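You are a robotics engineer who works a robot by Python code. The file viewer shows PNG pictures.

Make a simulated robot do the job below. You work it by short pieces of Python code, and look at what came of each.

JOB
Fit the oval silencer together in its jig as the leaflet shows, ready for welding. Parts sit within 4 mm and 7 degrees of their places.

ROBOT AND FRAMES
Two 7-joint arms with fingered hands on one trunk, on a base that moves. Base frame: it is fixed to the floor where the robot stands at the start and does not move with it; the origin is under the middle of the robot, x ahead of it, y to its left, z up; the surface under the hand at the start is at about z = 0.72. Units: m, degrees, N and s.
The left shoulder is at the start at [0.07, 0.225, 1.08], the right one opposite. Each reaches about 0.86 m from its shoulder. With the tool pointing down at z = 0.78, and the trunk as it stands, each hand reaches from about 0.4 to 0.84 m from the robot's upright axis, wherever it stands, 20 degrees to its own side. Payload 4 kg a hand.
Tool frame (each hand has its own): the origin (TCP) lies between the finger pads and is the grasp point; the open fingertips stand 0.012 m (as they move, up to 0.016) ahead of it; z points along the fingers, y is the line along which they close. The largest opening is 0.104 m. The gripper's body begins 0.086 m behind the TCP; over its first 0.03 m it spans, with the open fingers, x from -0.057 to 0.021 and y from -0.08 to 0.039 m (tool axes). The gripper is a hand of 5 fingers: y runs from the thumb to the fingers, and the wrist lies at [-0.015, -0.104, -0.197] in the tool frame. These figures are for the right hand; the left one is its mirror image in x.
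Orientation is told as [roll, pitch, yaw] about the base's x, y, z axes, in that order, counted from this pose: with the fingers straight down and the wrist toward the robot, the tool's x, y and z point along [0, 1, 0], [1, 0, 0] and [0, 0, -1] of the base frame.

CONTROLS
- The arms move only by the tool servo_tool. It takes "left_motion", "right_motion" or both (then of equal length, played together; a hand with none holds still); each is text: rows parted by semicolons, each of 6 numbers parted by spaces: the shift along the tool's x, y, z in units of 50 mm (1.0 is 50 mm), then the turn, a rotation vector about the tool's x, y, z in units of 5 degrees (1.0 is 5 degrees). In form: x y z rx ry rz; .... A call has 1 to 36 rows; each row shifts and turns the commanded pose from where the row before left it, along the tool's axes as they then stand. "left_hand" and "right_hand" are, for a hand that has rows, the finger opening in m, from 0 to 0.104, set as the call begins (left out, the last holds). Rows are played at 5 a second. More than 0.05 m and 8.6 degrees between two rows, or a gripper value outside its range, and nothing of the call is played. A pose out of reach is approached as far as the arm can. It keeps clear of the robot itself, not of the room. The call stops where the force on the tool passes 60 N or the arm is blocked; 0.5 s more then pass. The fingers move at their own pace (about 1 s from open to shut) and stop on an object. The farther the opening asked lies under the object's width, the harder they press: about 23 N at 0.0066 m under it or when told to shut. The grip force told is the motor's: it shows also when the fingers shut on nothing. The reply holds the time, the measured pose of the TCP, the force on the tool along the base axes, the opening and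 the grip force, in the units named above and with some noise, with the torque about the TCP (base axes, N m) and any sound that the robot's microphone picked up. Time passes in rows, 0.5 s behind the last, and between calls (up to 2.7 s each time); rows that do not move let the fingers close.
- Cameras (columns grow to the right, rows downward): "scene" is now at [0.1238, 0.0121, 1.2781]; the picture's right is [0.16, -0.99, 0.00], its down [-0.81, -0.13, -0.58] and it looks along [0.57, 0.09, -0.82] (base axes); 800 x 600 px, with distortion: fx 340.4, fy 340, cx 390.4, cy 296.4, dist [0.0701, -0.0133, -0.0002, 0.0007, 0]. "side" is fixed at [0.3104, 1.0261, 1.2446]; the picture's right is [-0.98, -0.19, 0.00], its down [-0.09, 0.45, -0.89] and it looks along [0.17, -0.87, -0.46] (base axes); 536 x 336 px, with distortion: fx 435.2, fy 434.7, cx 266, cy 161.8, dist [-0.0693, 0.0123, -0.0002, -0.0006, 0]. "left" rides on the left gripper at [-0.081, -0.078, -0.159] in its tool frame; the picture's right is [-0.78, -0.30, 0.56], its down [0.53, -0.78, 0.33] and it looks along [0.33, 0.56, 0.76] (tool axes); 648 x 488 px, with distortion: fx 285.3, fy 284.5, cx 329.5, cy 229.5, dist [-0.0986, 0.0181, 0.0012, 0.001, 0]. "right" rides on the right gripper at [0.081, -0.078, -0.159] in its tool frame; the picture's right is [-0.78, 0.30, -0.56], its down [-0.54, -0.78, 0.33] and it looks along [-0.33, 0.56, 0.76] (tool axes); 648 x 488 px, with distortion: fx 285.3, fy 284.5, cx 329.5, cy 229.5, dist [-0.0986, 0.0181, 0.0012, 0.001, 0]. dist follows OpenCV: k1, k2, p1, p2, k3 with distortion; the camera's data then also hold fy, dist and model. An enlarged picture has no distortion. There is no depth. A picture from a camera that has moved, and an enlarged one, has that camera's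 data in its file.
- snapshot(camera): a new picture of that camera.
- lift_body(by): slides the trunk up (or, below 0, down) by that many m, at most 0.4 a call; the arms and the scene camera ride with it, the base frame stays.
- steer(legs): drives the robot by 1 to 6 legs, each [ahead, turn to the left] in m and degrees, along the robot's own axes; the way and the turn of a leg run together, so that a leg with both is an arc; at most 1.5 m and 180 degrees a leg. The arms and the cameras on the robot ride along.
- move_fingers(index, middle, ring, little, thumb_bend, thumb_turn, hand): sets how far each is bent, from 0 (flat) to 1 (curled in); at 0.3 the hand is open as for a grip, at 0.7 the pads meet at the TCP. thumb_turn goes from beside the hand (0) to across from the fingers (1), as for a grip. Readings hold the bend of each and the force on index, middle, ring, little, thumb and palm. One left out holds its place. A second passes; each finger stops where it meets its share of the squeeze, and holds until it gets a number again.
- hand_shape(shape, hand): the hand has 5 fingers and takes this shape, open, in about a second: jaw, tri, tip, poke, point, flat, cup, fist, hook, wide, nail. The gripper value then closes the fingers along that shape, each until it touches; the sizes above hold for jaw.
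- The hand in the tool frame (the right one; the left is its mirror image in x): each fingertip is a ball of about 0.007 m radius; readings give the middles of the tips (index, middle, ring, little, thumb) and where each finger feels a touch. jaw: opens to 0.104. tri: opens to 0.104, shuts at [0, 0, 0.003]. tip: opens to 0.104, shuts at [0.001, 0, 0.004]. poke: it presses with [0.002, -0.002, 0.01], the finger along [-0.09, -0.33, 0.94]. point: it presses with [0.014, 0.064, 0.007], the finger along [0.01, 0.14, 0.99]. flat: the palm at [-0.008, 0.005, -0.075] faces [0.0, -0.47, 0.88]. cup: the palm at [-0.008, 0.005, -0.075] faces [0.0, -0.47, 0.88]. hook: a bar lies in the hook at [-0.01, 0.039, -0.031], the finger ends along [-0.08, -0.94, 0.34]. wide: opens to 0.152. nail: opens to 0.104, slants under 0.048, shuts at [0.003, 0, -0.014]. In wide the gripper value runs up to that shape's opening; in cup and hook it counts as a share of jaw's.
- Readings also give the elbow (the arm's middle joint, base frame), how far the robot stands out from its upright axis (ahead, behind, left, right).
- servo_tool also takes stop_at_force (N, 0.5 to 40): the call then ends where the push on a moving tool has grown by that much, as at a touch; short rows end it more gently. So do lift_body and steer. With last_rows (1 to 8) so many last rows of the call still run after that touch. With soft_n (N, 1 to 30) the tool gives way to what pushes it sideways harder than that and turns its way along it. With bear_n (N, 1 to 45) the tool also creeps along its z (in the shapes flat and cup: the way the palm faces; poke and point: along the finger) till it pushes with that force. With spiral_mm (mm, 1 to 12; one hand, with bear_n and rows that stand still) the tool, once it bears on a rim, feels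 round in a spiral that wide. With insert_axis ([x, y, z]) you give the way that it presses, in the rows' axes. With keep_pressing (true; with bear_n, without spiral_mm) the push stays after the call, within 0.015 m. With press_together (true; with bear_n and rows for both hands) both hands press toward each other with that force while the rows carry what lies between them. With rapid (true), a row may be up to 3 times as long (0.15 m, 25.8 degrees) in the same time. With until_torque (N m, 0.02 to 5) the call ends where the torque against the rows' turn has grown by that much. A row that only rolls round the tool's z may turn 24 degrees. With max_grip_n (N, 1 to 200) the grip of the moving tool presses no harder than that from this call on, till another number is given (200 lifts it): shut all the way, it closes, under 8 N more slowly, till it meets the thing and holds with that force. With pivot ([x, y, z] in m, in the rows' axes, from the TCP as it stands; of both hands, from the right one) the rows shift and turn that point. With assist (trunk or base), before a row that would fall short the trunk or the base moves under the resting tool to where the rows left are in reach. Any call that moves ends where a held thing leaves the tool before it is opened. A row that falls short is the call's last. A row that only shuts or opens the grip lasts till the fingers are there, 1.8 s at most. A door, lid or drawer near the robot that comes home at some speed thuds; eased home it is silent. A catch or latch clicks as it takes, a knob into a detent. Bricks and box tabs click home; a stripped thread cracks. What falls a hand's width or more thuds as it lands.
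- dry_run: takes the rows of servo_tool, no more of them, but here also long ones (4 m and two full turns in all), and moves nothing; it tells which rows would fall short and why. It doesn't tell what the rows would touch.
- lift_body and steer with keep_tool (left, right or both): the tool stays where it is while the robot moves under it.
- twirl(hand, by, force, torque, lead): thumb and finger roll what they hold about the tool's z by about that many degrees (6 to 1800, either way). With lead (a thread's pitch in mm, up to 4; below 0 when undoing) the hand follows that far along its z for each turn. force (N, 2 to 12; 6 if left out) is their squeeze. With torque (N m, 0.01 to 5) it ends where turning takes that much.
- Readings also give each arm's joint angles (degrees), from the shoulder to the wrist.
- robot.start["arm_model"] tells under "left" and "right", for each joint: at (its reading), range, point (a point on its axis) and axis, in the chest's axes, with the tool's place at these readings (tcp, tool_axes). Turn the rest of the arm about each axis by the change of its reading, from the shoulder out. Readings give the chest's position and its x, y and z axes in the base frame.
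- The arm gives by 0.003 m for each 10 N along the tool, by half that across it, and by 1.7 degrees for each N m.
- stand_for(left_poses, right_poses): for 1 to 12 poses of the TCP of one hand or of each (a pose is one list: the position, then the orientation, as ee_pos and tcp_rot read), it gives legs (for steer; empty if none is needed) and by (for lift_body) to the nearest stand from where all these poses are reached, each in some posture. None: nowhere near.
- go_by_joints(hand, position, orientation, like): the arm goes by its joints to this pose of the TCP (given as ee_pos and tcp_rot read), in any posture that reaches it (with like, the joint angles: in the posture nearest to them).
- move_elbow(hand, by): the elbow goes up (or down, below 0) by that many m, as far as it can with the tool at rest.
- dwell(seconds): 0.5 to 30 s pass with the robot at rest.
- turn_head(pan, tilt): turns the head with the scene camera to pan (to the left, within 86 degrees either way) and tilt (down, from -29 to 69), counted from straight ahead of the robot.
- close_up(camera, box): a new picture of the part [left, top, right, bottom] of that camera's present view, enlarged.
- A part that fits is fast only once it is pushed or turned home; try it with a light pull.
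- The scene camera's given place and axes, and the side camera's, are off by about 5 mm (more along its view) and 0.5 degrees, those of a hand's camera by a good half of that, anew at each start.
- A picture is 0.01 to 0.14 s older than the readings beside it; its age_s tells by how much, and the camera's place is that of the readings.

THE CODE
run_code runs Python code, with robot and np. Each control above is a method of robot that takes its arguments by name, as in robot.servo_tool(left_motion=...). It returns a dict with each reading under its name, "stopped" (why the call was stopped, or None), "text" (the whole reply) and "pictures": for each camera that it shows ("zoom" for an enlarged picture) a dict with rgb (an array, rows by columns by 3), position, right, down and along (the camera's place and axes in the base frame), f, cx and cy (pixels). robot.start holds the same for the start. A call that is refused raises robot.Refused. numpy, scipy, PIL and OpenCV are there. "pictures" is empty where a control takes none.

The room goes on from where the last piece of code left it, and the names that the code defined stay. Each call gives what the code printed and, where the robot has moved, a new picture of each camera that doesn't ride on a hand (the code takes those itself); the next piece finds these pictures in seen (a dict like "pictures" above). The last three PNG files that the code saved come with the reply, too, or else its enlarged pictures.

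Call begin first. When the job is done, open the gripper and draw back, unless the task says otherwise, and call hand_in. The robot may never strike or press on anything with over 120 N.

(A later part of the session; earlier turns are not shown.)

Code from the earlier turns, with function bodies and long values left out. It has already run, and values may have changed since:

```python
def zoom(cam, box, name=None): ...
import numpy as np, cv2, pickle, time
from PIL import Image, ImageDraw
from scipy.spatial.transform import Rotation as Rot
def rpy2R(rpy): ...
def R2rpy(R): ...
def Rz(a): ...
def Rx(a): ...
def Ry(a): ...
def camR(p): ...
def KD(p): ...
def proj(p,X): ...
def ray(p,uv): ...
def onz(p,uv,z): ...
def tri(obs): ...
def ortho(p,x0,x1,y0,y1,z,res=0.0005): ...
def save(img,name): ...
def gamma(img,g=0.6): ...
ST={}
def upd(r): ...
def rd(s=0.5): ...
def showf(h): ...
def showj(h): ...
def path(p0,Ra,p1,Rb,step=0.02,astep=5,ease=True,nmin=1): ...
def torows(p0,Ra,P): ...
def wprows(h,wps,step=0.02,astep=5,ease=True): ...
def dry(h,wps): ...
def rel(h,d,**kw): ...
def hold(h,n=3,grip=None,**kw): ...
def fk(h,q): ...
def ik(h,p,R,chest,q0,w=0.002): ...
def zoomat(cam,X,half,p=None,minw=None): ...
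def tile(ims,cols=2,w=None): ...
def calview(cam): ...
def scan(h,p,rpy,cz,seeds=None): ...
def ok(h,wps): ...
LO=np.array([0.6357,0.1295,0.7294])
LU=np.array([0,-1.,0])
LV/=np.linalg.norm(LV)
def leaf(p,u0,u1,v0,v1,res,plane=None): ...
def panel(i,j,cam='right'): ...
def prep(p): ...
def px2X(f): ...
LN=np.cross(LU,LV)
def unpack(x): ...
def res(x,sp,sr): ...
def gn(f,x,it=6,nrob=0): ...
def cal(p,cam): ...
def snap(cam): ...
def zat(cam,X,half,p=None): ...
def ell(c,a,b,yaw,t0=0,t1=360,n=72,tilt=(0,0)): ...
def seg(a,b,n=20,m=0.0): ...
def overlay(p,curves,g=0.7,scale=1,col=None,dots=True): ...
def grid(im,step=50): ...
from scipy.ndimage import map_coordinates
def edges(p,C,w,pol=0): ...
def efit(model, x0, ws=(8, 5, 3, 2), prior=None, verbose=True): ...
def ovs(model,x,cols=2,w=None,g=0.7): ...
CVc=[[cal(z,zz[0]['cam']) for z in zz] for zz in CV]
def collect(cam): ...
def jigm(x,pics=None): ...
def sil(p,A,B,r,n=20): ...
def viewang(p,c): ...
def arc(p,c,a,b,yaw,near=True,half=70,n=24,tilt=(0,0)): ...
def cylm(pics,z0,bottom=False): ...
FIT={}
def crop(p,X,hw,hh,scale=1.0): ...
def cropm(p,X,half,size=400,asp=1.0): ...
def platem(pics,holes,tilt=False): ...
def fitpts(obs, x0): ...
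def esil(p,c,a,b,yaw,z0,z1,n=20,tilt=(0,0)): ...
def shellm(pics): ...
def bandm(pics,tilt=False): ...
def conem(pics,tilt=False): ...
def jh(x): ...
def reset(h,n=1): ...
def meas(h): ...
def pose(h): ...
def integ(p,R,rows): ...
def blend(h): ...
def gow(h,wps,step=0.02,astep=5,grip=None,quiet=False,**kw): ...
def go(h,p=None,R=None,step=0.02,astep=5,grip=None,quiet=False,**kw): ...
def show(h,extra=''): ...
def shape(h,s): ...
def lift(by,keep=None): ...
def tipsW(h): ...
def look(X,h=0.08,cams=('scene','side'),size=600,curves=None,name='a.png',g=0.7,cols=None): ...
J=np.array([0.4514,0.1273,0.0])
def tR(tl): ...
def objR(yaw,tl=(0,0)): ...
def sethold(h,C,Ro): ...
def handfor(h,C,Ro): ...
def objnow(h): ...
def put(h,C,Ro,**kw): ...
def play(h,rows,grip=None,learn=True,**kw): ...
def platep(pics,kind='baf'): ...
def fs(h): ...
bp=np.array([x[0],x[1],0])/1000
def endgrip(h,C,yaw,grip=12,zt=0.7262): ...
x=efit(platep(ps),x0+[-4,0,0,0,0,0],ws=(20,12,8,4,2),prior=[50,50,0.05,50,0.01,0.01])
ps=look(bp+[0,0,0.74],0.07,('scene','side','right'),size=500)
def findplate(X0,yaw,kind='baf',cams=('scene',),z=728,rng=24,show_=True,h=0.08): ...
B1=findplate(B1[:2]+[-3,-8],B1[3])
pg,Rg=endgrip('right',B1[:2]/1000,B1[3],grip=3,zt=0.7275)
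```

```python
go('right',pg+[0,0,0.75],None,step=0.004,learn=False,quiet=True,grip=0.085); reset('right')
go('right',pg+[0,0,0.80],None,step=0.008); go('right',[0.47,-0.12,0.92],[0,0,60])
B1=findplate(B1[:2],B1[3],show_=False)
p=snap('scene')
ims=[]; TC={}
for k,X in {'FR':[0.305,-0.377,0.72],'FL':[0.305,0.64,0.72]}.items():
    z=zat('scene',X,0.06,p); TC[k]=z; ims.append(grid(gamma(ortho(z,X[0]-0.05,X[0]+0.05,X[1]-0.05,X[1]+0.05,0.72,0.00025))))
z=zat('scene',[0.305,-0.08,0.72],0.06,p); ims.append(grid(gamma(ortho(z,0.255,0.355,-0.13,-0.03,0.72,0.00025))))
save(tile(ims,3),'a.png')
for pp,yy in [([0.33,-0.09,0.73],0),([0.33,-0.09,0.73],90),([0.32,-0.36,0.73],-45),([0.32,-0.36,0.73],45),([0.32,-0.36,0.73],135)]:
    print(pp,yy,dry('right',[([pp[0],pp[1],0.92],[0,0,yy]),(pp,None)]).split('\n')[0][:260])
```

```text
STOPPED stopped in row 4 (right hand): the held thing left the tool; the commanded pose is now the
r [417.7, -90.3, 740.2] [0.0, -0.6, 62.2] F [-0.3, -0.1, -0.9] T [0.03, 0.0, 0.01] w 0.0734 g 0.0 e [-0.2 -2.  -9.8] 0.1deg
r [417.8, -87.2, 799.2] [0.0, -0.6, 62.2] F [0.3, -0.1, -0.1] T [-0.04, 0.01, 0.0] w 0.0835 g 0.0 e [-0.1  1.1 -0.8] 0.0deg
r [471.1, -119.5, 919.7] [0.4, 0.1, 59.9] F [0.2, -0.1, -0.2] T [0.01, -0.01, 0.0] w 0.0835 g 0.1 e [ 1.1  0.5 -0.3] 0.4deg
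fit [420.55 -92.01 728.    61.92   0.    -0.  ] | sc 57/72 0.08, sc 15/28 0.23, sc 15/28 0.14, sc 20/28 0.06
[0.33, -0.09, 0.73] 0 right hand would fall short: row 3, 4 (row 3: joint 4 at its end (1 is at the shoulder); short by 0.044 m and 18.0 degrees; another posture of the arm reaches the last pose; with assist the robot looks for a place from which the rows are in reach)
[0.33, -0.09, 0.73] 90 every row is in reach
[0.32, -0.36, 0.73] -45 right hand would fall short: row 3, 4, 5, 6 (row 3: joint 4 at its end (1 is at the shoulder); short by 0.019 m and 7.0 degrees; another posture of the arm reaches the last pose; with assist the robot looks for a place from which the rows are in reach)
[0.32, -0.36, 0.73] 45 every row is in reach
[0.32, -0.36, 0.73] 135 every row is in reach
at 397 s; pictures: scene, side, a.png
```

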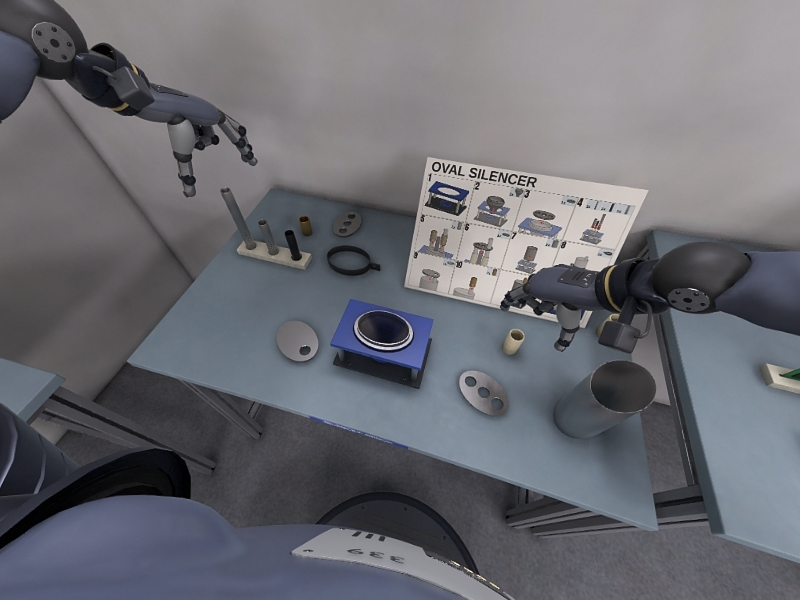

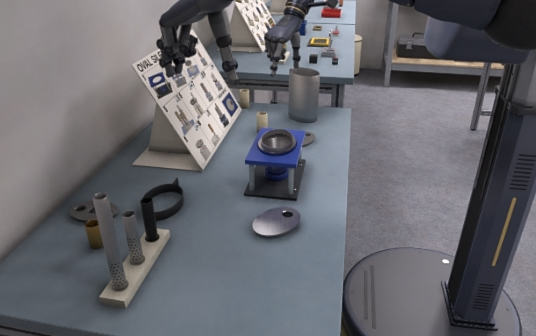

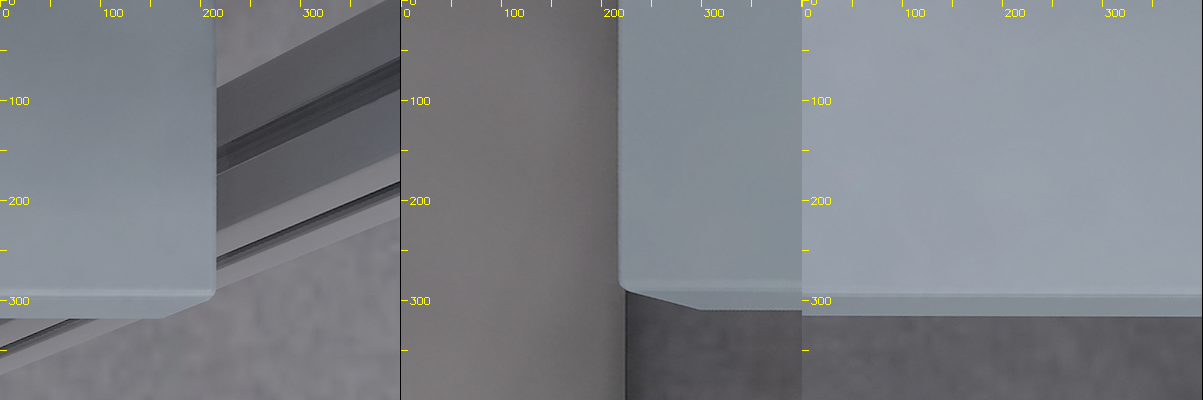

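```python
lib7=r'''
def handpts(h,w=0.06,curled=True):
    S=[]
    def cap(a,b,r,n=6):
        for t in np.linspace(0,1,n): S.append(np.r_[np.array(a)*(1-t)+np.array(b)*t,r])
    y=w/2+0.007
    for x in (0.012,-0.008,-0.028,-0.046):
        cap([x,0.032,-0.075],[x*0.8-0.004,-0.035,-0.125],0.014)
    for x in (0.008,-0.01):
        cap([x,0.032,-0.07],[x,0.035+0.55*y,-0.035],0.011,4); cap([x,0.035+0.55*y,-0.035],[x,y+0.008,-0.014],0.009,3)
    for x in (-0.028,-0.046):
        if curled: cap([x,0.032,-0.07],[x,0.03,-0.03],0.011,4); cap([x,0.03,-0.03],[x,0.0,-0.032],0.011,3)
        else: cap([x,0.032,-0.07],[x,0.035+0.55*y,-0.035],0.011,4); cap([x,0.035+0.55*y,-0.035],[x,y,-0.008],0.009,3)
    cap([0,-0.025,-0.10],[0,-0.025-0.3*y,-0.06],0.017,3); cap([0,-0.025-0.3*y,-0.06],[0,-y-0.006,-0.018],0.011,4)
    cap([-0.015,-0.04,-0.13],[-0.015,-0.07,-0.16],0.038,3); S.append([-0.015,-0.104,-0.197,0.048])
    S.append([0.088,-0.09,-0.175,0.028]); cap([0.08,-0.09,-0.175],[0.01,-0.09,-0.185],0.015,4)
    S=np.array(S,float)
    if h=='left': S[:,0]*=-1
    return S
OB={}
def obdist(P,o):
    if o[0]=='cyl':
        _,cx,cy,a,b,yaw,z0,z1=o; Q=(P-[cx,cy,0])@Rz(yaw); k=np.hypot(Q[:,0]/a,Q[:,1]/b); g=np.hypot(Q[:,0]/a**2,Q[:,1]/b**2)/np.maximum(k,1e-9)
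        dr=(k-1)/np.maximum(g,1e-9); dz=np.maximum(z0-P[:,2],P[:,2]-z1)
        return np.where((dr<0)&(dz<0),np.maximum(dr,dz),np.hypot(np.maximum(dr,0),np.maximum(dz,0)))
    _,c,R,hs=o; d=np.abs((P-c)@R)-hs
    return np.linalg.norm(np.maximum(d,0),axis=1)+np.minimum(d.max(1),0)
def clear(h,wps,w=0.06,curled=True,skip=(),start=None,arm=True,top=4):
    p,R=start or pose(h); P=[(p,R)]
    for pp,RR in wps:
        pp=p if pp is None else np.array(pp,float); RR=R if RR is None else (rpy2R(RR) if np.ndim(RR)==1 else RR)
        P+=path(p,R,pp,RR,0.015,5,False); p,R=pp,RR
    S=handpts(h,w,curled); out={}; q=np.array(ST[h+'_joint angles']); ch=np.array(ST['chest position'])
    for i,(p,R) in enumerate(P):
        W=p+S[:,:3]@R.T; r=S[:,3]
        if arm:
            if i%3==0: q,_,_=ik(h,p,R,ch,q)
            pts=fk(h,q)[2]+ch; wr=W[-6]; A=seg(wr,pts[3],7); W=np.r_[W,A]; r=np.r_[r,np.linspace(0.045,0.065,7)]
        for k,o in OB.items():
            if k in skip: continue
            d=obdist(W,o)-r; j=d.argmin()
            if k not in out or d[j]<out[k][0]: out[k]=(d[j],i,'arm' if j>=len(S) else 'cam' if j>=len(S)-5 else 'hand')
    s=sorted(out.items(),key=lambda t:t[1][0])[:top]
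    print('clear:',', '.join('%s %.0fmm(%s@%d/%d)'%(k,v[0]*1000,v[2],v[1],len(P)) for k,v in s))
    return s[0][1][0]
'''
open('lib7.py','w').write(lib7); exec(lib7)
def box(x0,x1,y0,y1,z0,z1): return ('box',np.array([x0+x1,y0+y1,z0+z1])/2,np.eye(3),np.array([x1-x0,y1-y0,z1-z0])/2)
def cyl(k,r,z1,b=None,yaw=0): f=FIT[k]; return ('cyl',f[0]/1000,f[1]/1000,r,b or r,yaw,0.72,z1)
OB.update(shell=cyl('shell',0.056,0.871,0.04,-44.5),sl1=cyl('sl1',0.016,0.781),sl2=cyl('sl2',0.016,0.781),long=cyl('long',0.011,0.912),mid=cyl('mid',0.011,0.837),black=cyl('black',0.011,0.822),brass=cyl('brass',0.0145,0.77),band=cyl('band',0.059,0.743,0.043,88.8),
  jig=box(0.389,0.514,0.031,0.224,0.72,0.8102),cone=('cyl',J[0],J[1],0.059,0.043,90,0.8,0.828),rack=box(0.62,0.665,0.385,0.59,0.72,0.74),wall=box(0.915,1.2,-2,2,0,2),
  leaf=('box',LO+0.21*LU+0.148*LV,np.array([LU,LV,LN]).T,np.array([0.212,0.15,0.004])),stand=box(0.64,0.81,-0.29,0.13,0.72,0.735),table=box(0.282,0.9,-0.381,0.636,0.69,0.72))
def RT(yaw,ty=0,tx=0): return rpy2R([0,0,yaw])@Ry(ty)@Rx(tx)
print(RT(90,-10)[:,2])
b0=np.r_[B1[:2]/1000,0.7335]
DR=[(b0+[0,0,0.06],RT(B1[3],-8)),(b0,RT(B1[3],-8)),([0.325,-0.125,0.7335],RT(70,-8)),([0.31,-0.2,0.7335],RT(70,-8)),([0.308,-0.32,0.7335],RT(55,-8)),([0.299,-0.364,0.7335],RT(45,-8))]
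print(ok('right',DR)); clear('right',DR,w=0.045)
```

```text
[ 0.1736 -0.     -0.9848]
True
clear: shell 13mm(hand@32/40), table 17mm(hand@14/40), sl1 55mm(hand@14/40), jig 61mm(hand@12/40)
at 397 s; pictures: scene, side
```

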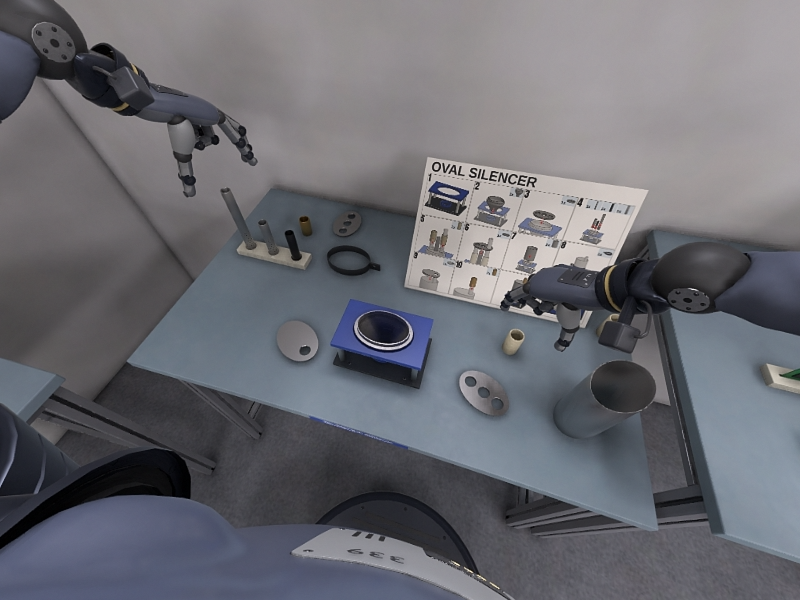

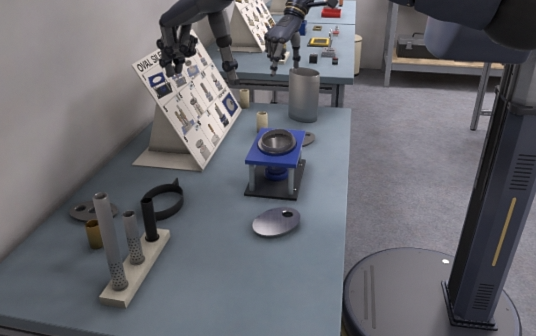

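```python
DR=[(b0+[0,0,0.06],RT(B1[3],-10)),(b0,RT(B1[3],-10)),([0.325,-0.115,0.7335],RT(75,-15)),([0.308,-0.18,0.7335],RT(80,-17)),([0.305,-0.33,0.7335],RT(70,-17)),([0.299,-0.364,0.7335],RT(45,-15))]
print(ok('right',DR)); clear('right',DR,w=0.045)
go('right',*DR[0],grip=0.046,max_grip_n=5); go('right',b0+[0,0,0.012],None,step=0.008); fs('right')
go('right',b0+[0,0,-0.004],None,step=0.001,stop_at_force=2.5); rd(); fs('right'); print(pose('right')[0])
ps=look(b0,0.06,('scene','right'),size=500)
```

```text
True
clear: table 16mm(hand@26/44), shell 24mm(hand@33/44), sl1 57mm(hand@14/44), jig 60mm(hand@12/44)
r [420.9, -91.2, 794.0] [-10.0, 0.0, 61.6] F [0.8, 0.4, 0.2] T [-0.05, -0.01, 0.02] w 0.0457 g 0.1 e [0.4 0.8 0.5] 0.3deg
r [419.3, -91.0, 744.3] [-9.9, 0.1, 61.7] F [-0.2, 0.2, 1.2] T [0.01, 0.0, 0.02] w 0.0457 g 0.0 e [-1.2  1.  -1.2] 0.2deg
   z744.3 F [-0.37, -1.83, 19.54] w 0.0457 ff [0.0, 0.0, 0.1] tips [[0.1, 30.5, 4.2], [-7.9, -3.4, -46.9], [0.6, -31.1, 4.0]] touch [[2.7, 41.5, 12.4], None, [2.3, -47.3, 11.4]]
STOPPED stopped in row 17 (right hand): the force on the tool changed by as much as was asked; the
r [420.9, -90.7, 732.3] [-9.9, 0.2, 61.7] F [0.7, -0.1, 0.5] T [-0.01, 0.03, 0.04] w 0.0459 g 0.1 e [0.4 1.3 2.8] 0.2deg
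   z732.3 F [0.19, -0.11, 1.03] w 0.0459 ff [0.1, 0.0, 0.5] tips [[0.1, 30.5, 4.2], [-7.9, -3.4, -46.9], [0.6, -31.1, 4.0]] touch [None, None, [3.6, -34.8, 12.2]]
[ 0.4205 -0.092   0.7323]
at 406 s; pictures: scene, side, a.png
```

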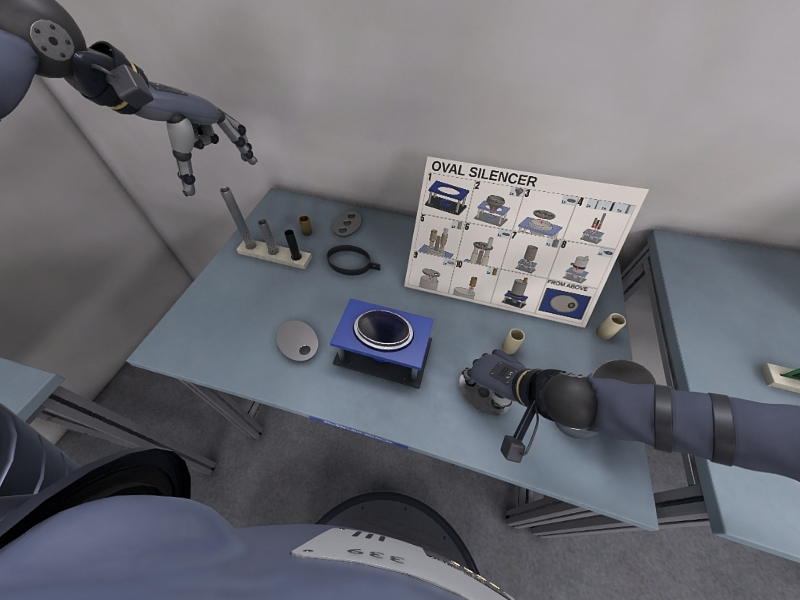

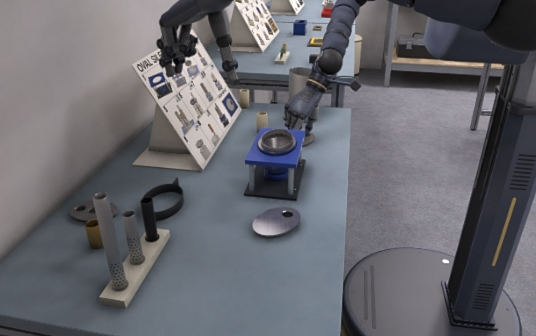

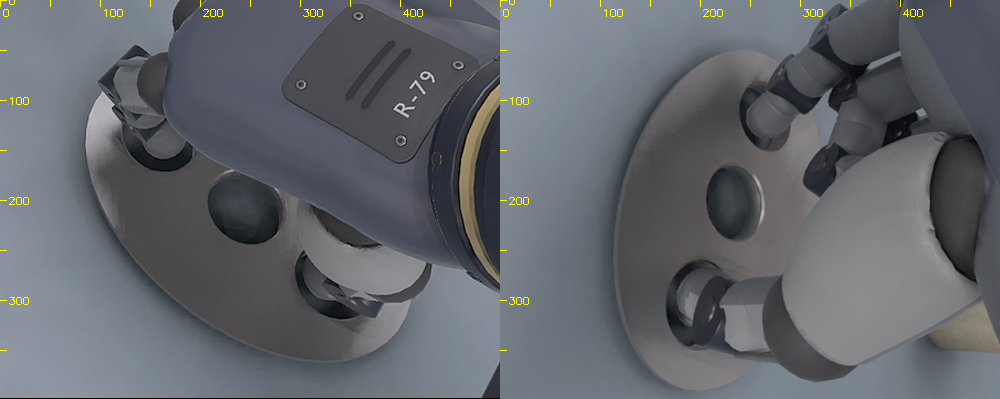

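```python
zd=0.7337
go('right',[b0[0],b0[1],zd],None,quiet=True)
go('right',[0.38,-0.10,zd],RT(68,-12),step=0.005,astep=1.5,stop_at_force=6); fs('right')
go('right',[0.325,-0.115,zd],RT(75,-15),step=0.005,astep=1.5,stop_at_force=6); fs('right')
x=findplate([328,-114],75,cams=('scene','right'),rng=9)
```

```text
r [379.8, -98.9, 734.8] [-11.8, -0.1, 68.1] F [0.1, -0.6, 0.4] T [0.02, -0.01, 0.0] w 0.0465 g 0.1 e [-0.2  1.1  1.1] 0.2deg
   z734.8 F [0.19, -0.11, 1.03] w 0.0465 ff [0.3, 0.1, 0.0] tips [[0.1, 30.5, 4.2], [-7.9, -3.4, -46.9], [0.7, -31.5, 3.1]] touch [[5.1, 26.2, 4.6], None, None]
r [326.7, -113.7, 732.8] [-15.1, -0.1, 75.0] F [-0.4, 0.0, 0.7] T [0.01, -0.01, 0.0] w 0.0457 g 0.0 e [ 1.7  1.3 -0.9] 0.1deg
   z732.8 F [0.19, -0.11, 1.03] w 0.0457 ff [0.0, 0.0, 0.4] tips [[0.1, 30.5, 4.2], [-7.9, -3.4, -46.9], [0.7, -31.5, 3.1]] touch [None, None, [7.0, -32.4, 6.3]]
fit [ 329.79 -113.9   728.     75.31   -0.     -0.  ] | sc 19/72 0.18, sc 0/28 -1.00, sc 0/28 -1.00, sc 4/28 0.10, ri 13/72 0.94, ri 4/28 0.33, ri 12/28 0.34, ri 8/28 0.50
at 412 s; pictures: scene, side, a.png
```

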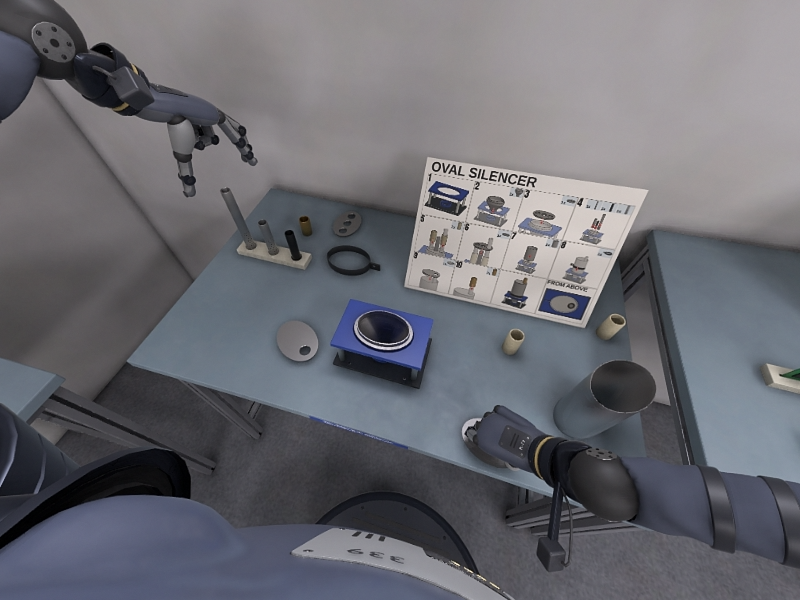

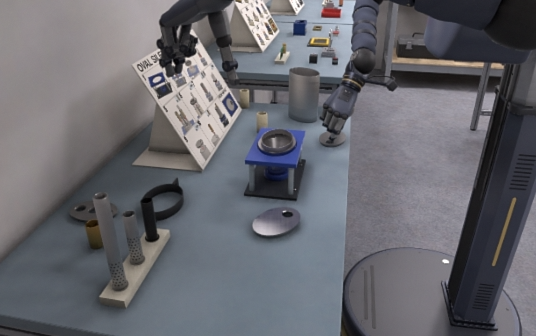

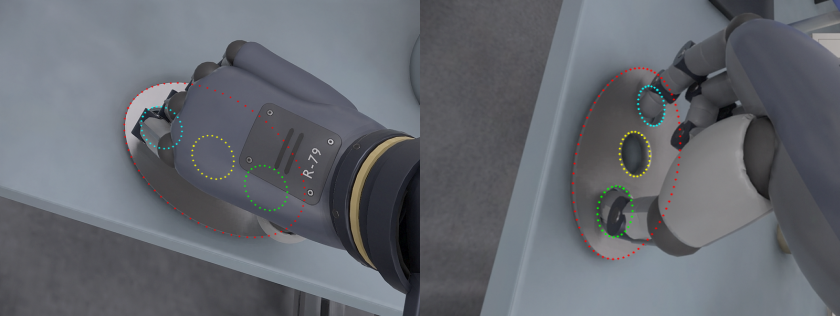

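```python
for p_,R_ in [([0.308,-0.18,zd],RT(80,-17)),([0.305,-0.26,zd],RT(76,-17)),([0.305,-0.33,zd],RT(70,-17)),([0.303,-0.352,zd],RT(47,-15))]:
    r=go('right',p_,R_,step=0.005,astep=1.5,stop_at_force=5)
    if r['stopped']: break
fs('right'); showj('right')
x=findplate([303,-349],50,cams=('scene','side','right'),rng=9)
```

```text
r [307.0, -180.3, 733.8] [-17.0, 0.2, 80.2] F [0.7, 1.1, 0.1] T [0.05, 0.03, 0.03] w 0.0458 g 0.0 e [-1.  -0.3  0.1] 0.3deg
r [304.8, -259.1, 733.9] [-17.0, -0.3, 76.1] F [-0.3, 0.0, 0.1] T [0.0, -0.02, 0.0] w 0.0446 g 0.1 e [-0.2  0.9  0.2] 0.3deg
r [305.1, -329.2, 734.3] [-17.2, 0.0, 70.3] F [0.6, -0.2, -0.1] T [-0.01, 0.0, 0.01] w 0.0463 g 0.0 e [0.1 0.8 0.6] 0.4deg
r [303.6, -352.7, 733.5] [-15.2, 0.0, 47.1] F [0.8, 0.5, -0.1] T [0.03, -0.01, 0.01] w 0.0434 g 0.0 e [ 0.6 -0.7 -0.2] 0.2deg
   z733.5 F [0.19, -0.11, 1.03] w 0.0434 ff [0.6, 0.0, 0.0] tips [[-0.4, 29.9, 4.5], [-7.9, -3.4, -46.9], [0.7, -31.5, 3.1]] touch [[-1.5, 28.1, 8.8], None, None]
right q [29.5, 88.2, -93.1, 121.0, -32.7, -17.9, 72.0] elbow [0.0847, -0.5552, 1.1697] chest [0.0008, -0.0007, 1.198]
fit [ 304.06 -349.91  729.39   50.08   -0.      0.  ] | sc 39/72 0.14, sc 12/28 0.47, sc 10/28 0.36, sc 11/28 0.22, si 46/72 0.23, si 13/28 0.36, si 22/28 0.33, si 15/28 0.36, ri 8/72 0.46, ri 5/28 0.70, ri 4/28 0.98, ri 4/28 0.87
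at 428 s; pictures: scene, side, a.png
```

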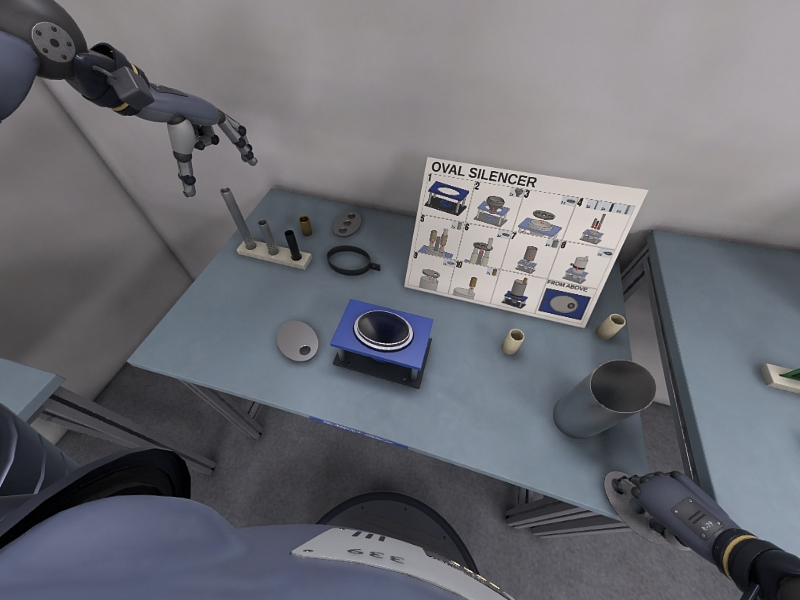

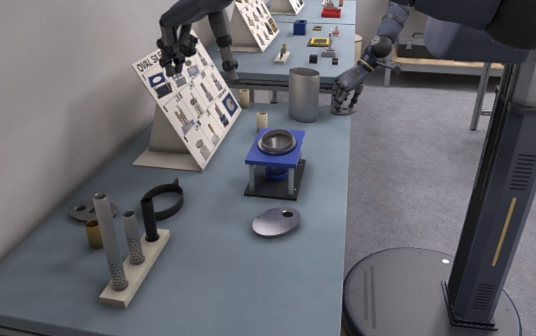

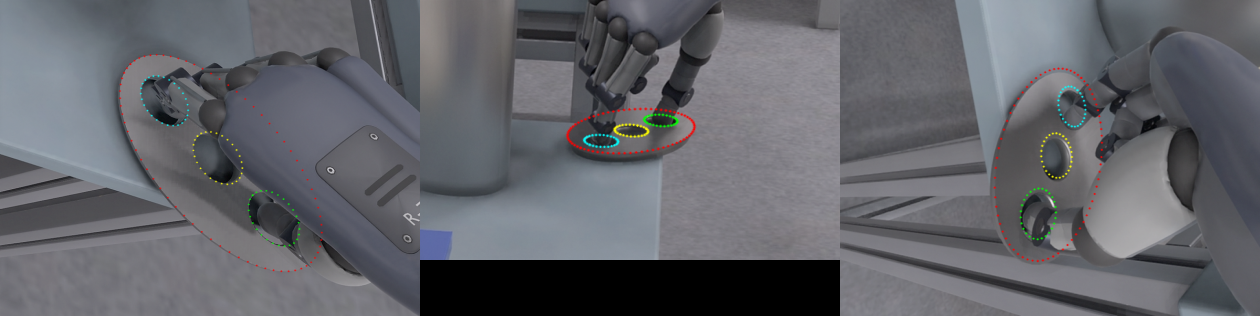

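```python
go('right',[0.2955,-0.3665,zd],RT(43,-15),step=0.003,astep=1,stop_at_force=5)
rel('right',[0.0015,0.002,0],quiet=True)
rel('right',[0,0,0.02],step=0.003); rel('right',[0,0,0.05],step=0.01)
B1=findplate([297,-365],46,cams=('scene','side'),z=729,rng=6)
z=zat('scene',[0.29,-0.37,0.72],0.08)
save(tile([np.array(Image.open('a.png')),grid(gamma(ortho(z,0.24,0.36,-0.43,-0.31,0.7212,0.0004)))],2),'a.png')
c=np.r_[B1[:2]/1000,0]
W=[([0.32,-0.38,0.92],RT(60)),([0.32,-0.38,0.92],RT(135)),(c+[0,0,0.80],RT(B1[3]+90)),(c+[0,0,0.727],None),(c+[0,0,0.92],None),([0.42,-0.15,0.94],RT(60)),(J+[0,0,0.9],RT(0)),(J+[0,0,0.835],None)]
print(ok('right',W)); clear('right',W,w=0.09,skip=('table','cone'))
```

```text
r [295.6, -367.3, 732.8] [-15.0, -0.4, 42.7] F [-0.6, 0.7, 0.4] T [0.02, -0.01, -0.02] w 0.0453 g 0.0 e [ 0.1 -0.8 -0.9] 0.5deg
r [296.7, -365.6, 753.8] [-15.0, -0.4, 42.6] F [-0.3, 0.0, 0.4] T [-0.01, -0.02, -0.01] w 0.0453 g 0.0 e [-0.3 -1.   0.2] 0.5deg
r [297.9, -364.6, 803.1] [-15.0, -0.4, 42.7] F [-0.7, -0.1, -0.7] T [0.02, -0.01, 0.0] w 0.0453 g 0.1 e [ 0.9  0.1 -0.5] 0.4deg
fit [ 296.02 -363.65  729.71   42.04    0.      0.  ] | sc 55/72 0.46, sc 24/28 0.28, sc 20/28 0.09, sc 19/28 0.52, si 49/72 0.18, si 13/28 0.60, si 17/28 0.52, si 9/28 0.63
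True
clear: jig 30mm(hand@91/92), shell 47mm(hand@2/92), leaf 156mm(hand@91/92), stand 163mm(hand@91/92)
at 434 s; pictures: scene, side, a.png
```

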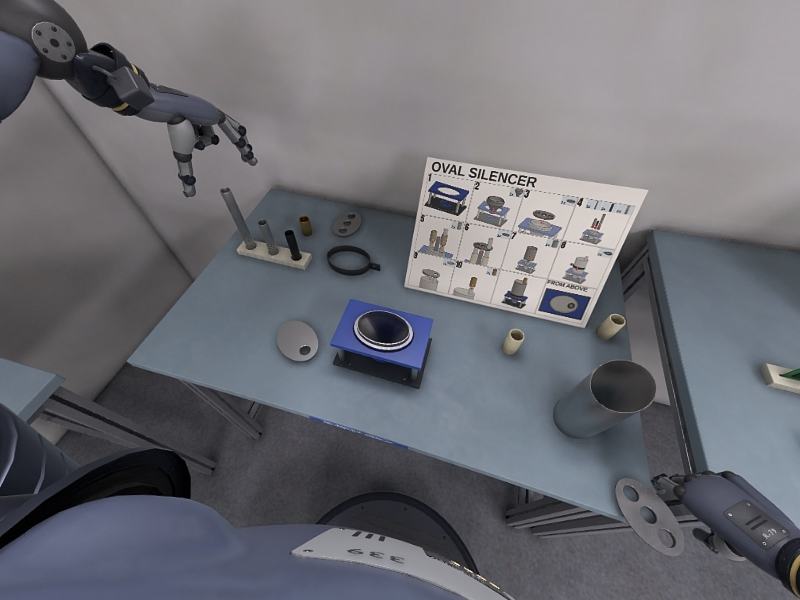

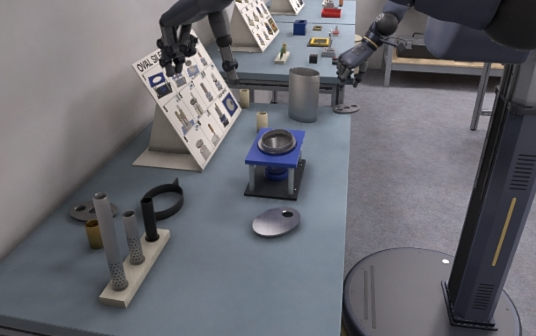

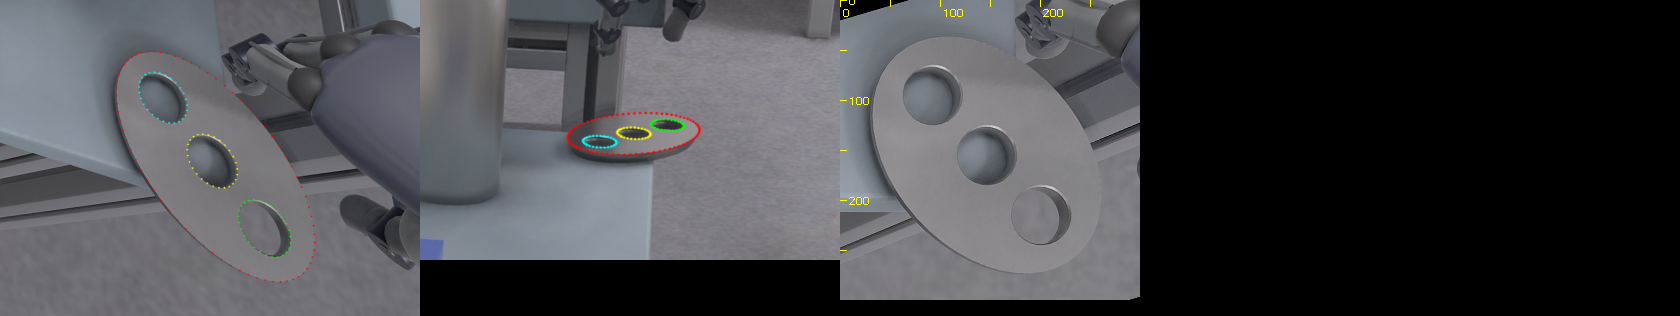

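```python
c=np.array([0.2963,-0.3643,0]); Rg=RT(B1[3]+90,0,-0.5)
gow('right',W[:2]); shape('right','tri'); hold('right',3,grip=0.095)
go('right',c+[0,0,0.80],Rg); go('right',c+[0,0,0.77],Rg,step=0.01); go('right',c+[0,0,0.745],Rg,step=0.008); showj('right')
r=go('right',c+[0,0,0.728],Rg,step=0.002,stop_at_force=2.5)
if not r['stopped']:
    hold('right',4,grip=0.081); hold('right',8,grip=0.06,max_grip_n=10); rd(); fs('right')
    rel('right',[0,0,0.004],step=0.001,learn=False); rd(1.0); fs('right')
ps=look(c+[0,0,0.735],0.07,('scene','side','right'),size=500)
```

```text
r [320.5, -380.5, 918.8] [-0.2, 0.2, 134.9] F [-0.1, 0.2, -0.4] T [0.02, -0.02, -0.01] w 0.0455 g 0.1 e [ 0.5 -0.5 -1.2] 0.3deg
  [resync right: [-2.8  5.2 17.3] mm [-3.59 -3.49 -0.33] deg]
r [293.5, -359.1, 817.3] [-0.2, 4.5, 131.7] F [-9.0, 5.0, 44.7] T [-2.2, -2.03, -0.22] w 0.0995 g 0.0 e [-2.8  5.2 17.3] 5.0deg
  >> ['stops so far: 1, the hardest at 62 N']
STOPPED stopped in row 3 (right hand): the force on the tool passed its limit at 62 N (the reading
r [300.1, -362.2, 822.6] [-0.9, 8.5, 131.3] F [0.0, 0.7, 24.6] T [-1.07, -0.82, -0.03] w 0.0967 g 0.0 e [ 3.8  2.1 52.6] 9.1deg
  >> ['stops so far: 2, the hardest at 62 N']
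STOPPED stopped in row 6 (right hand): the force on the tool passed its limit at 61 N (the reading
r [297.6, -361.1, 806.1] [-0.6, 8.2, 131.6] F [0.3, 1.5, -1.2] T [0.07, 0.0, 0.07] w 0.0967 g 0.1 e [ 1.3  3.2 61.1] 8.7deg
right q [-54.3, 132.9, -5.3, 114.5, -28.6, 33.5, 38.4] elbow [0.2637, -0.4667, 1.3075] chest [0.0033, -0.0033, 1.1956]
  >> ['stops so far: 2, the hardest at 62 N']
STOPPED stopped in row 2 (right hand): the force on the tool changed by as much as was asked; the 
r [293.8, -354.6, 808.7] [-0.3, 6.8, 131.8] F [-1.6, 6.5, 0.5] T [-0.03, -0.02, 0.21] w 0.0963 g 0.1 e [-2.5  9.7 80.7] 7.3deg
at 447 s; hardest force stop 62 N; pictures: scene, side, a.png
```

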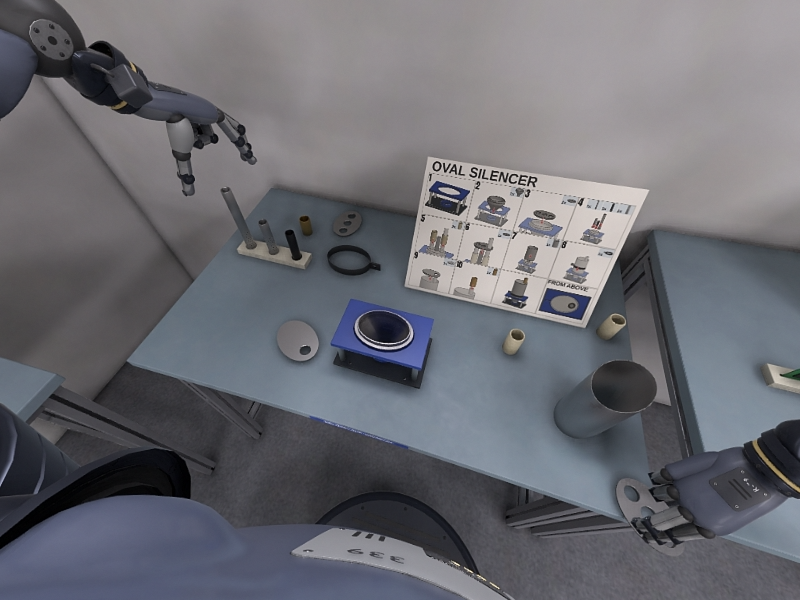

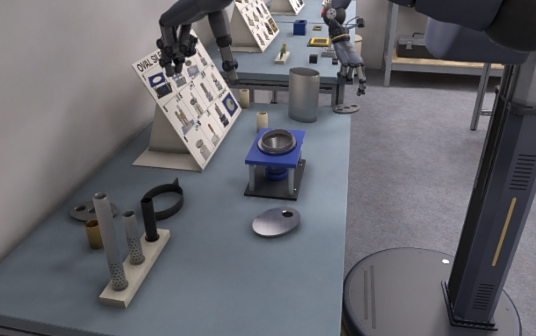

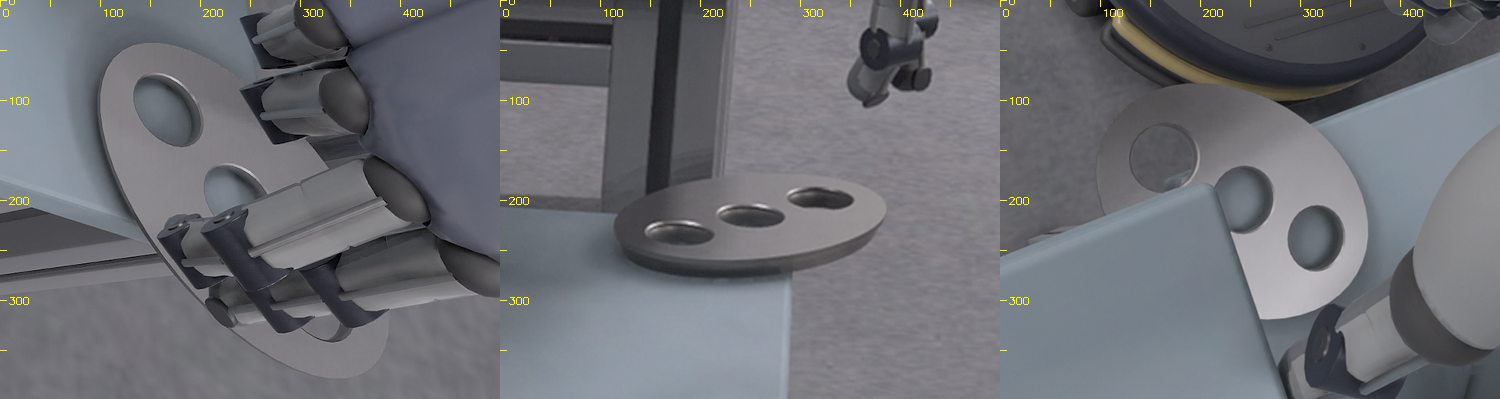

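```python
class Abort(Exception): pass
def gow(h,wps,step=0.02,astep=5,grip=None,quiet=False,touch=False,tol=0.006,**kw):
    rows,(p,R)=wprows(h,wps,step,astep)
    r=play(h,rows,grip,**kw)
    q,Q=meas(h); e=(q-p)*1000; a=np.degrees(Rot.from_matrix(Q.T@R).magnitude())
    bad=(r['stopped'] and not (touch and 'as much as was asked' in r['stopped'])) or (not r['stopped'] and (np.linalg.norm(e)>tol*1000 or np.linalg.norm(ST[h+'_ft_force'])>(25 if tol>0.006 else 12)))
    if not quiet or bad: show(h,'e %s %.1fdeg'%(np.round(e,1),a))
    if bad: raise Abort('unexpected: '+str(r['stopped']))
    return r
def go(h,p=None,R=None,step=0.02,astep=5,grip=None,quiet=False,**kw): return gow(h,[(p,R)],step,astep,grip,quiet,**kw)
rd(); reset('right'); rel('right',[-0.003,0.006,0.06],step=0.008); go('right',[0.33,-0.36,0.95],RT(100)); showj('right'); go('right',[0.38,-0.33,1.0],RT(45)); showj('right')
p=snap('scene'); s=snap('side')
z=zat('scene',[0.32,-0.40,0.79],0.13,p); z2=zat('side',[0.32,-0.40,0.79],0.13,s)
save(tile([grid(gamma(z['rgb'])),grid(gamma(z2['rgb']))]),'a.png')
```

```text
>> ['stops so far: 2, the hardest at 62 N']
r [290.5, -352.2, 868.4] [-0.2, 7.2, 131.5] F [0.3, -0.3, 0.5] T [0.03, 0.01, 0.01] w 0.0989 g 0.1 e [ 0.2 -3.6 -0.1] 0.7deg
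  >> ['stops so far: 2, the hardest at 62 N']
r [329.5, -362.0, 951.2] [-0.2, 0.4, 99.7] F [0.4, -0.6, -0.2] T [-0.02, -0.03, 0.01] w 0.0989 g 0.1 e [-0.5 -2.   1.2] 0.5deg
right q [-21.0, 131.0, -20.8, 115.1, -9.1, 50.4, 52.5] elbow [0.1644, -0.4781, 1.3881] chest [-0.0005, 0.0008, 1.1972]
  >> ['stops so far: 2, the hardest at 62 N']
r [380.5, -330.8, 1000.3] [-0.1, 0.1, 44.9] F [-0.2, -0.2, 0.1] T [0.01, -0.01, -0.03] w 0.0989 g 0.0 e [ 0.5 -0.8  0.3] 0.2deg
right q [-7.5, 139.2, -26.4, 129.2, 16.8, 18.4, 80.6] elbow [0.1187, -0.4465, 1.4356] chest [-0.0003, 0.0012, 1.1972]
at 455 s; pictures: scene, side, a.png
```

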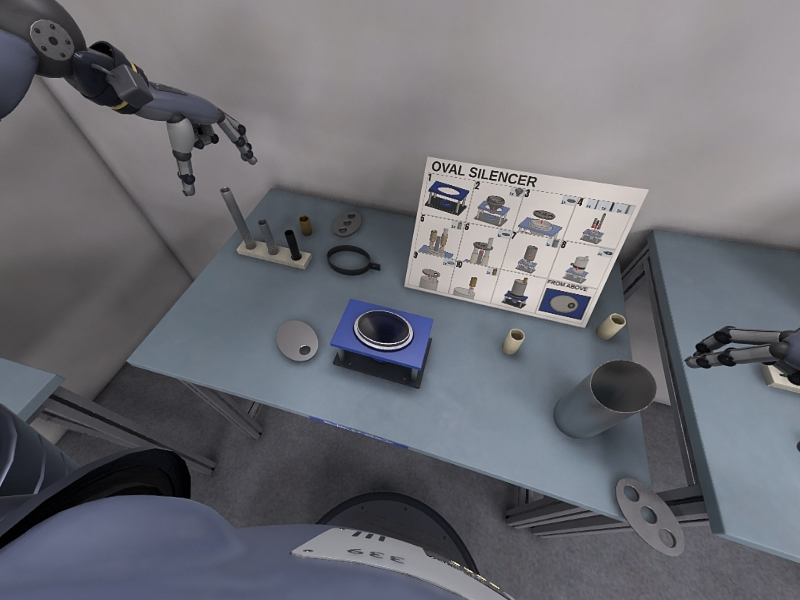

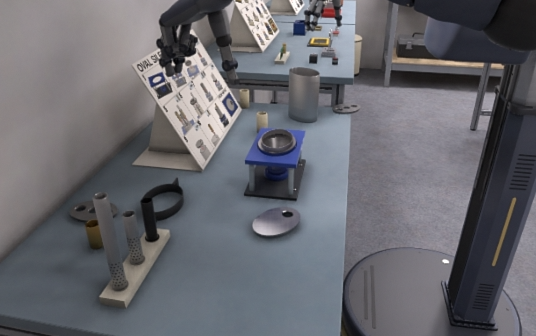

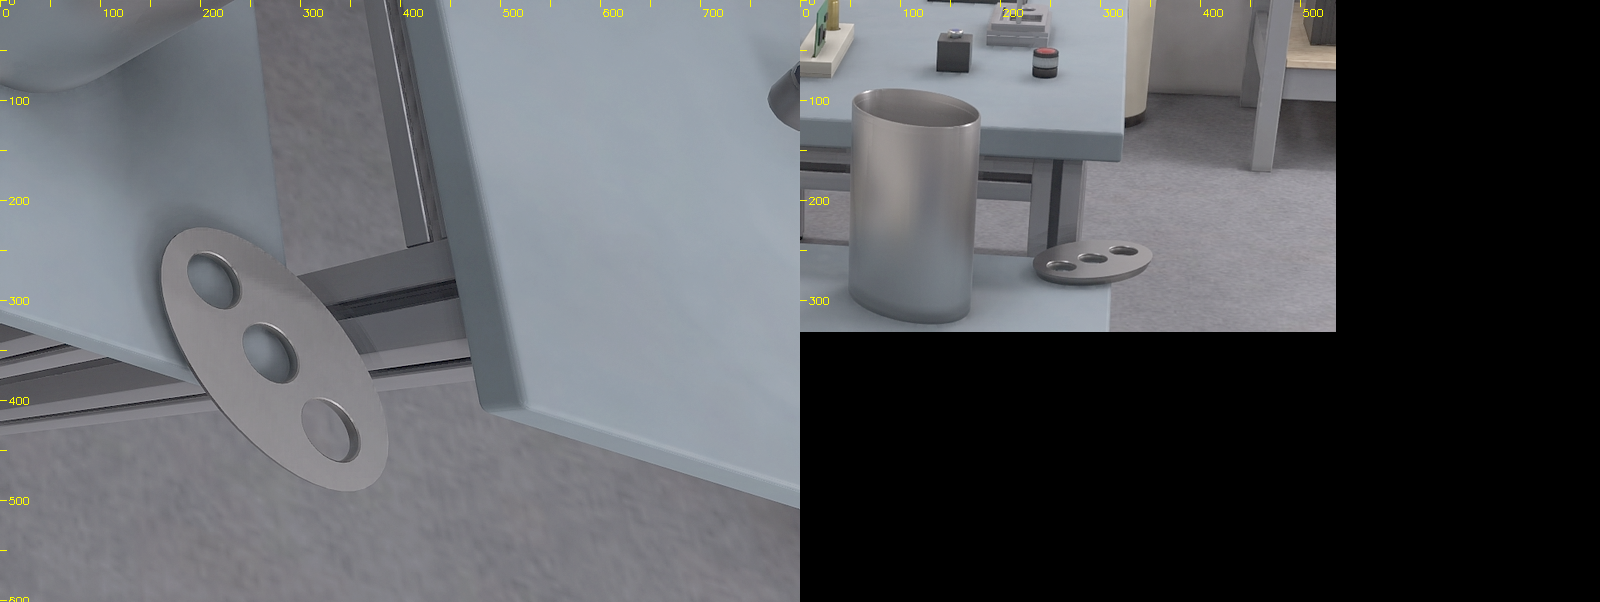

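```python
print(tri([(z,(524,404)),(z2,(322,134))]), tri([(z,(483,408)),(z2,(322,161))]))
print(onz(z,[(430,0),(800,487)],0.822))
print('left bench corner',onz(p,(63,380),0.8),onz(p,(63,380),0.72),tri([(p,(63,380)),(CVc[3+1][0],(16,414))]))
Xn=tri([(z,(524,404)),(z2,(322,134))])[0]
```

```text
(array([ 0.2815, -0.402 ,  0.8202]), [array([ 0., -0.]), array([0., 0.])]) (array([ 0.2804, -0.4015,  0.7988]), [array([-0.4,  2.4]), array([-1.1, -0.5])])
[[ 0.4393 -0.3972  0.822 ]
 [ 0.2812 -0.4924  0.822 ]]
left bench corner [[0.2057 0.6368 0.8   ]] [[0.2168 0.7197 0.72  ]] (array([0.1682, 0.3452, 1.0813]), [array([ 1.6, -1.4]), array([-1.7,  1.6])])
at 455 s; pictures: none, as the robot has not moved
```

```python
_p=play
import builtins
def play(h,rows,grip=None,learn=True,**kw):
    old=builtins.print
    def pr(*a,**k):
        if len(a)>1 and a[0]=='  >>':
            l=[s for s in a[1] if not s.startswith('stops so far')]
            if not l: return
            a=(a[0],l)
        old(*a,**k)
    g=_p.__globals__; had='print' in g; prev=g.get('print'); g['print']=pr if not had else (lambda *a,**k: None if (len(a)>1 and a[0]=='  >>' and all(s.startswith('stops so far') for s in a[1])) else prev(*a,**k))
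    try: return _p(h,rows,grip,learn,**kw)
    finally:
        if had: g['print']=prev
        else: del g['print']
OB['benchR']=box(0.279,0.9,-1.4,-0.398,0.79,0.822)
go('right',[0.47,-0.28,1.03],RT(45)); showj('right')
r=upd(robot.move_elbow(hand='right',by=-0.25)); showj('right'); rd(); reset('right'); show('right')
upd(robot.turn_head(pan=65,tilt=45)); rd(); pa=snap('scene')
lift(0.12); rd(); pb=snap('scene')
save(tile([grid(pa['rgb']),grid(pb['rgb'])]),'a.png')
```

```text
r [470.8, -280.9, 1028.9] [-0.2, 0.2, 44.9] F [0.6, -0.6, -0.3] T [0.01, 0.03, -0.02] w 0.0989 g 0.1 e [ 0.8 -0.9 -1.1] 0.3deg
right q [-20.9, 144.0, -4.7, 117.6, 8.3, 19.5, 103.7] elbow [0.1828, -0.4185, 1.4382] chest [0.0007, 0.0004, 1.1955]
right q [-62.3, 102.3, 64.6, 117.8, -79.7, 52.2, 172.2] elbow [0.1533, -0.5444, 1.2306] chest [0.0007, 0.0002, 1.1966]
r [470.4, -280.5, 1028.6] [-0.2, 0.1, 44.9] F [-0.9, -0.1, 0.1] T [-0.01, -0.04, -0.04] w 0.0989 g 0.0
at 464 s; pictures: scene, side, a.png
```

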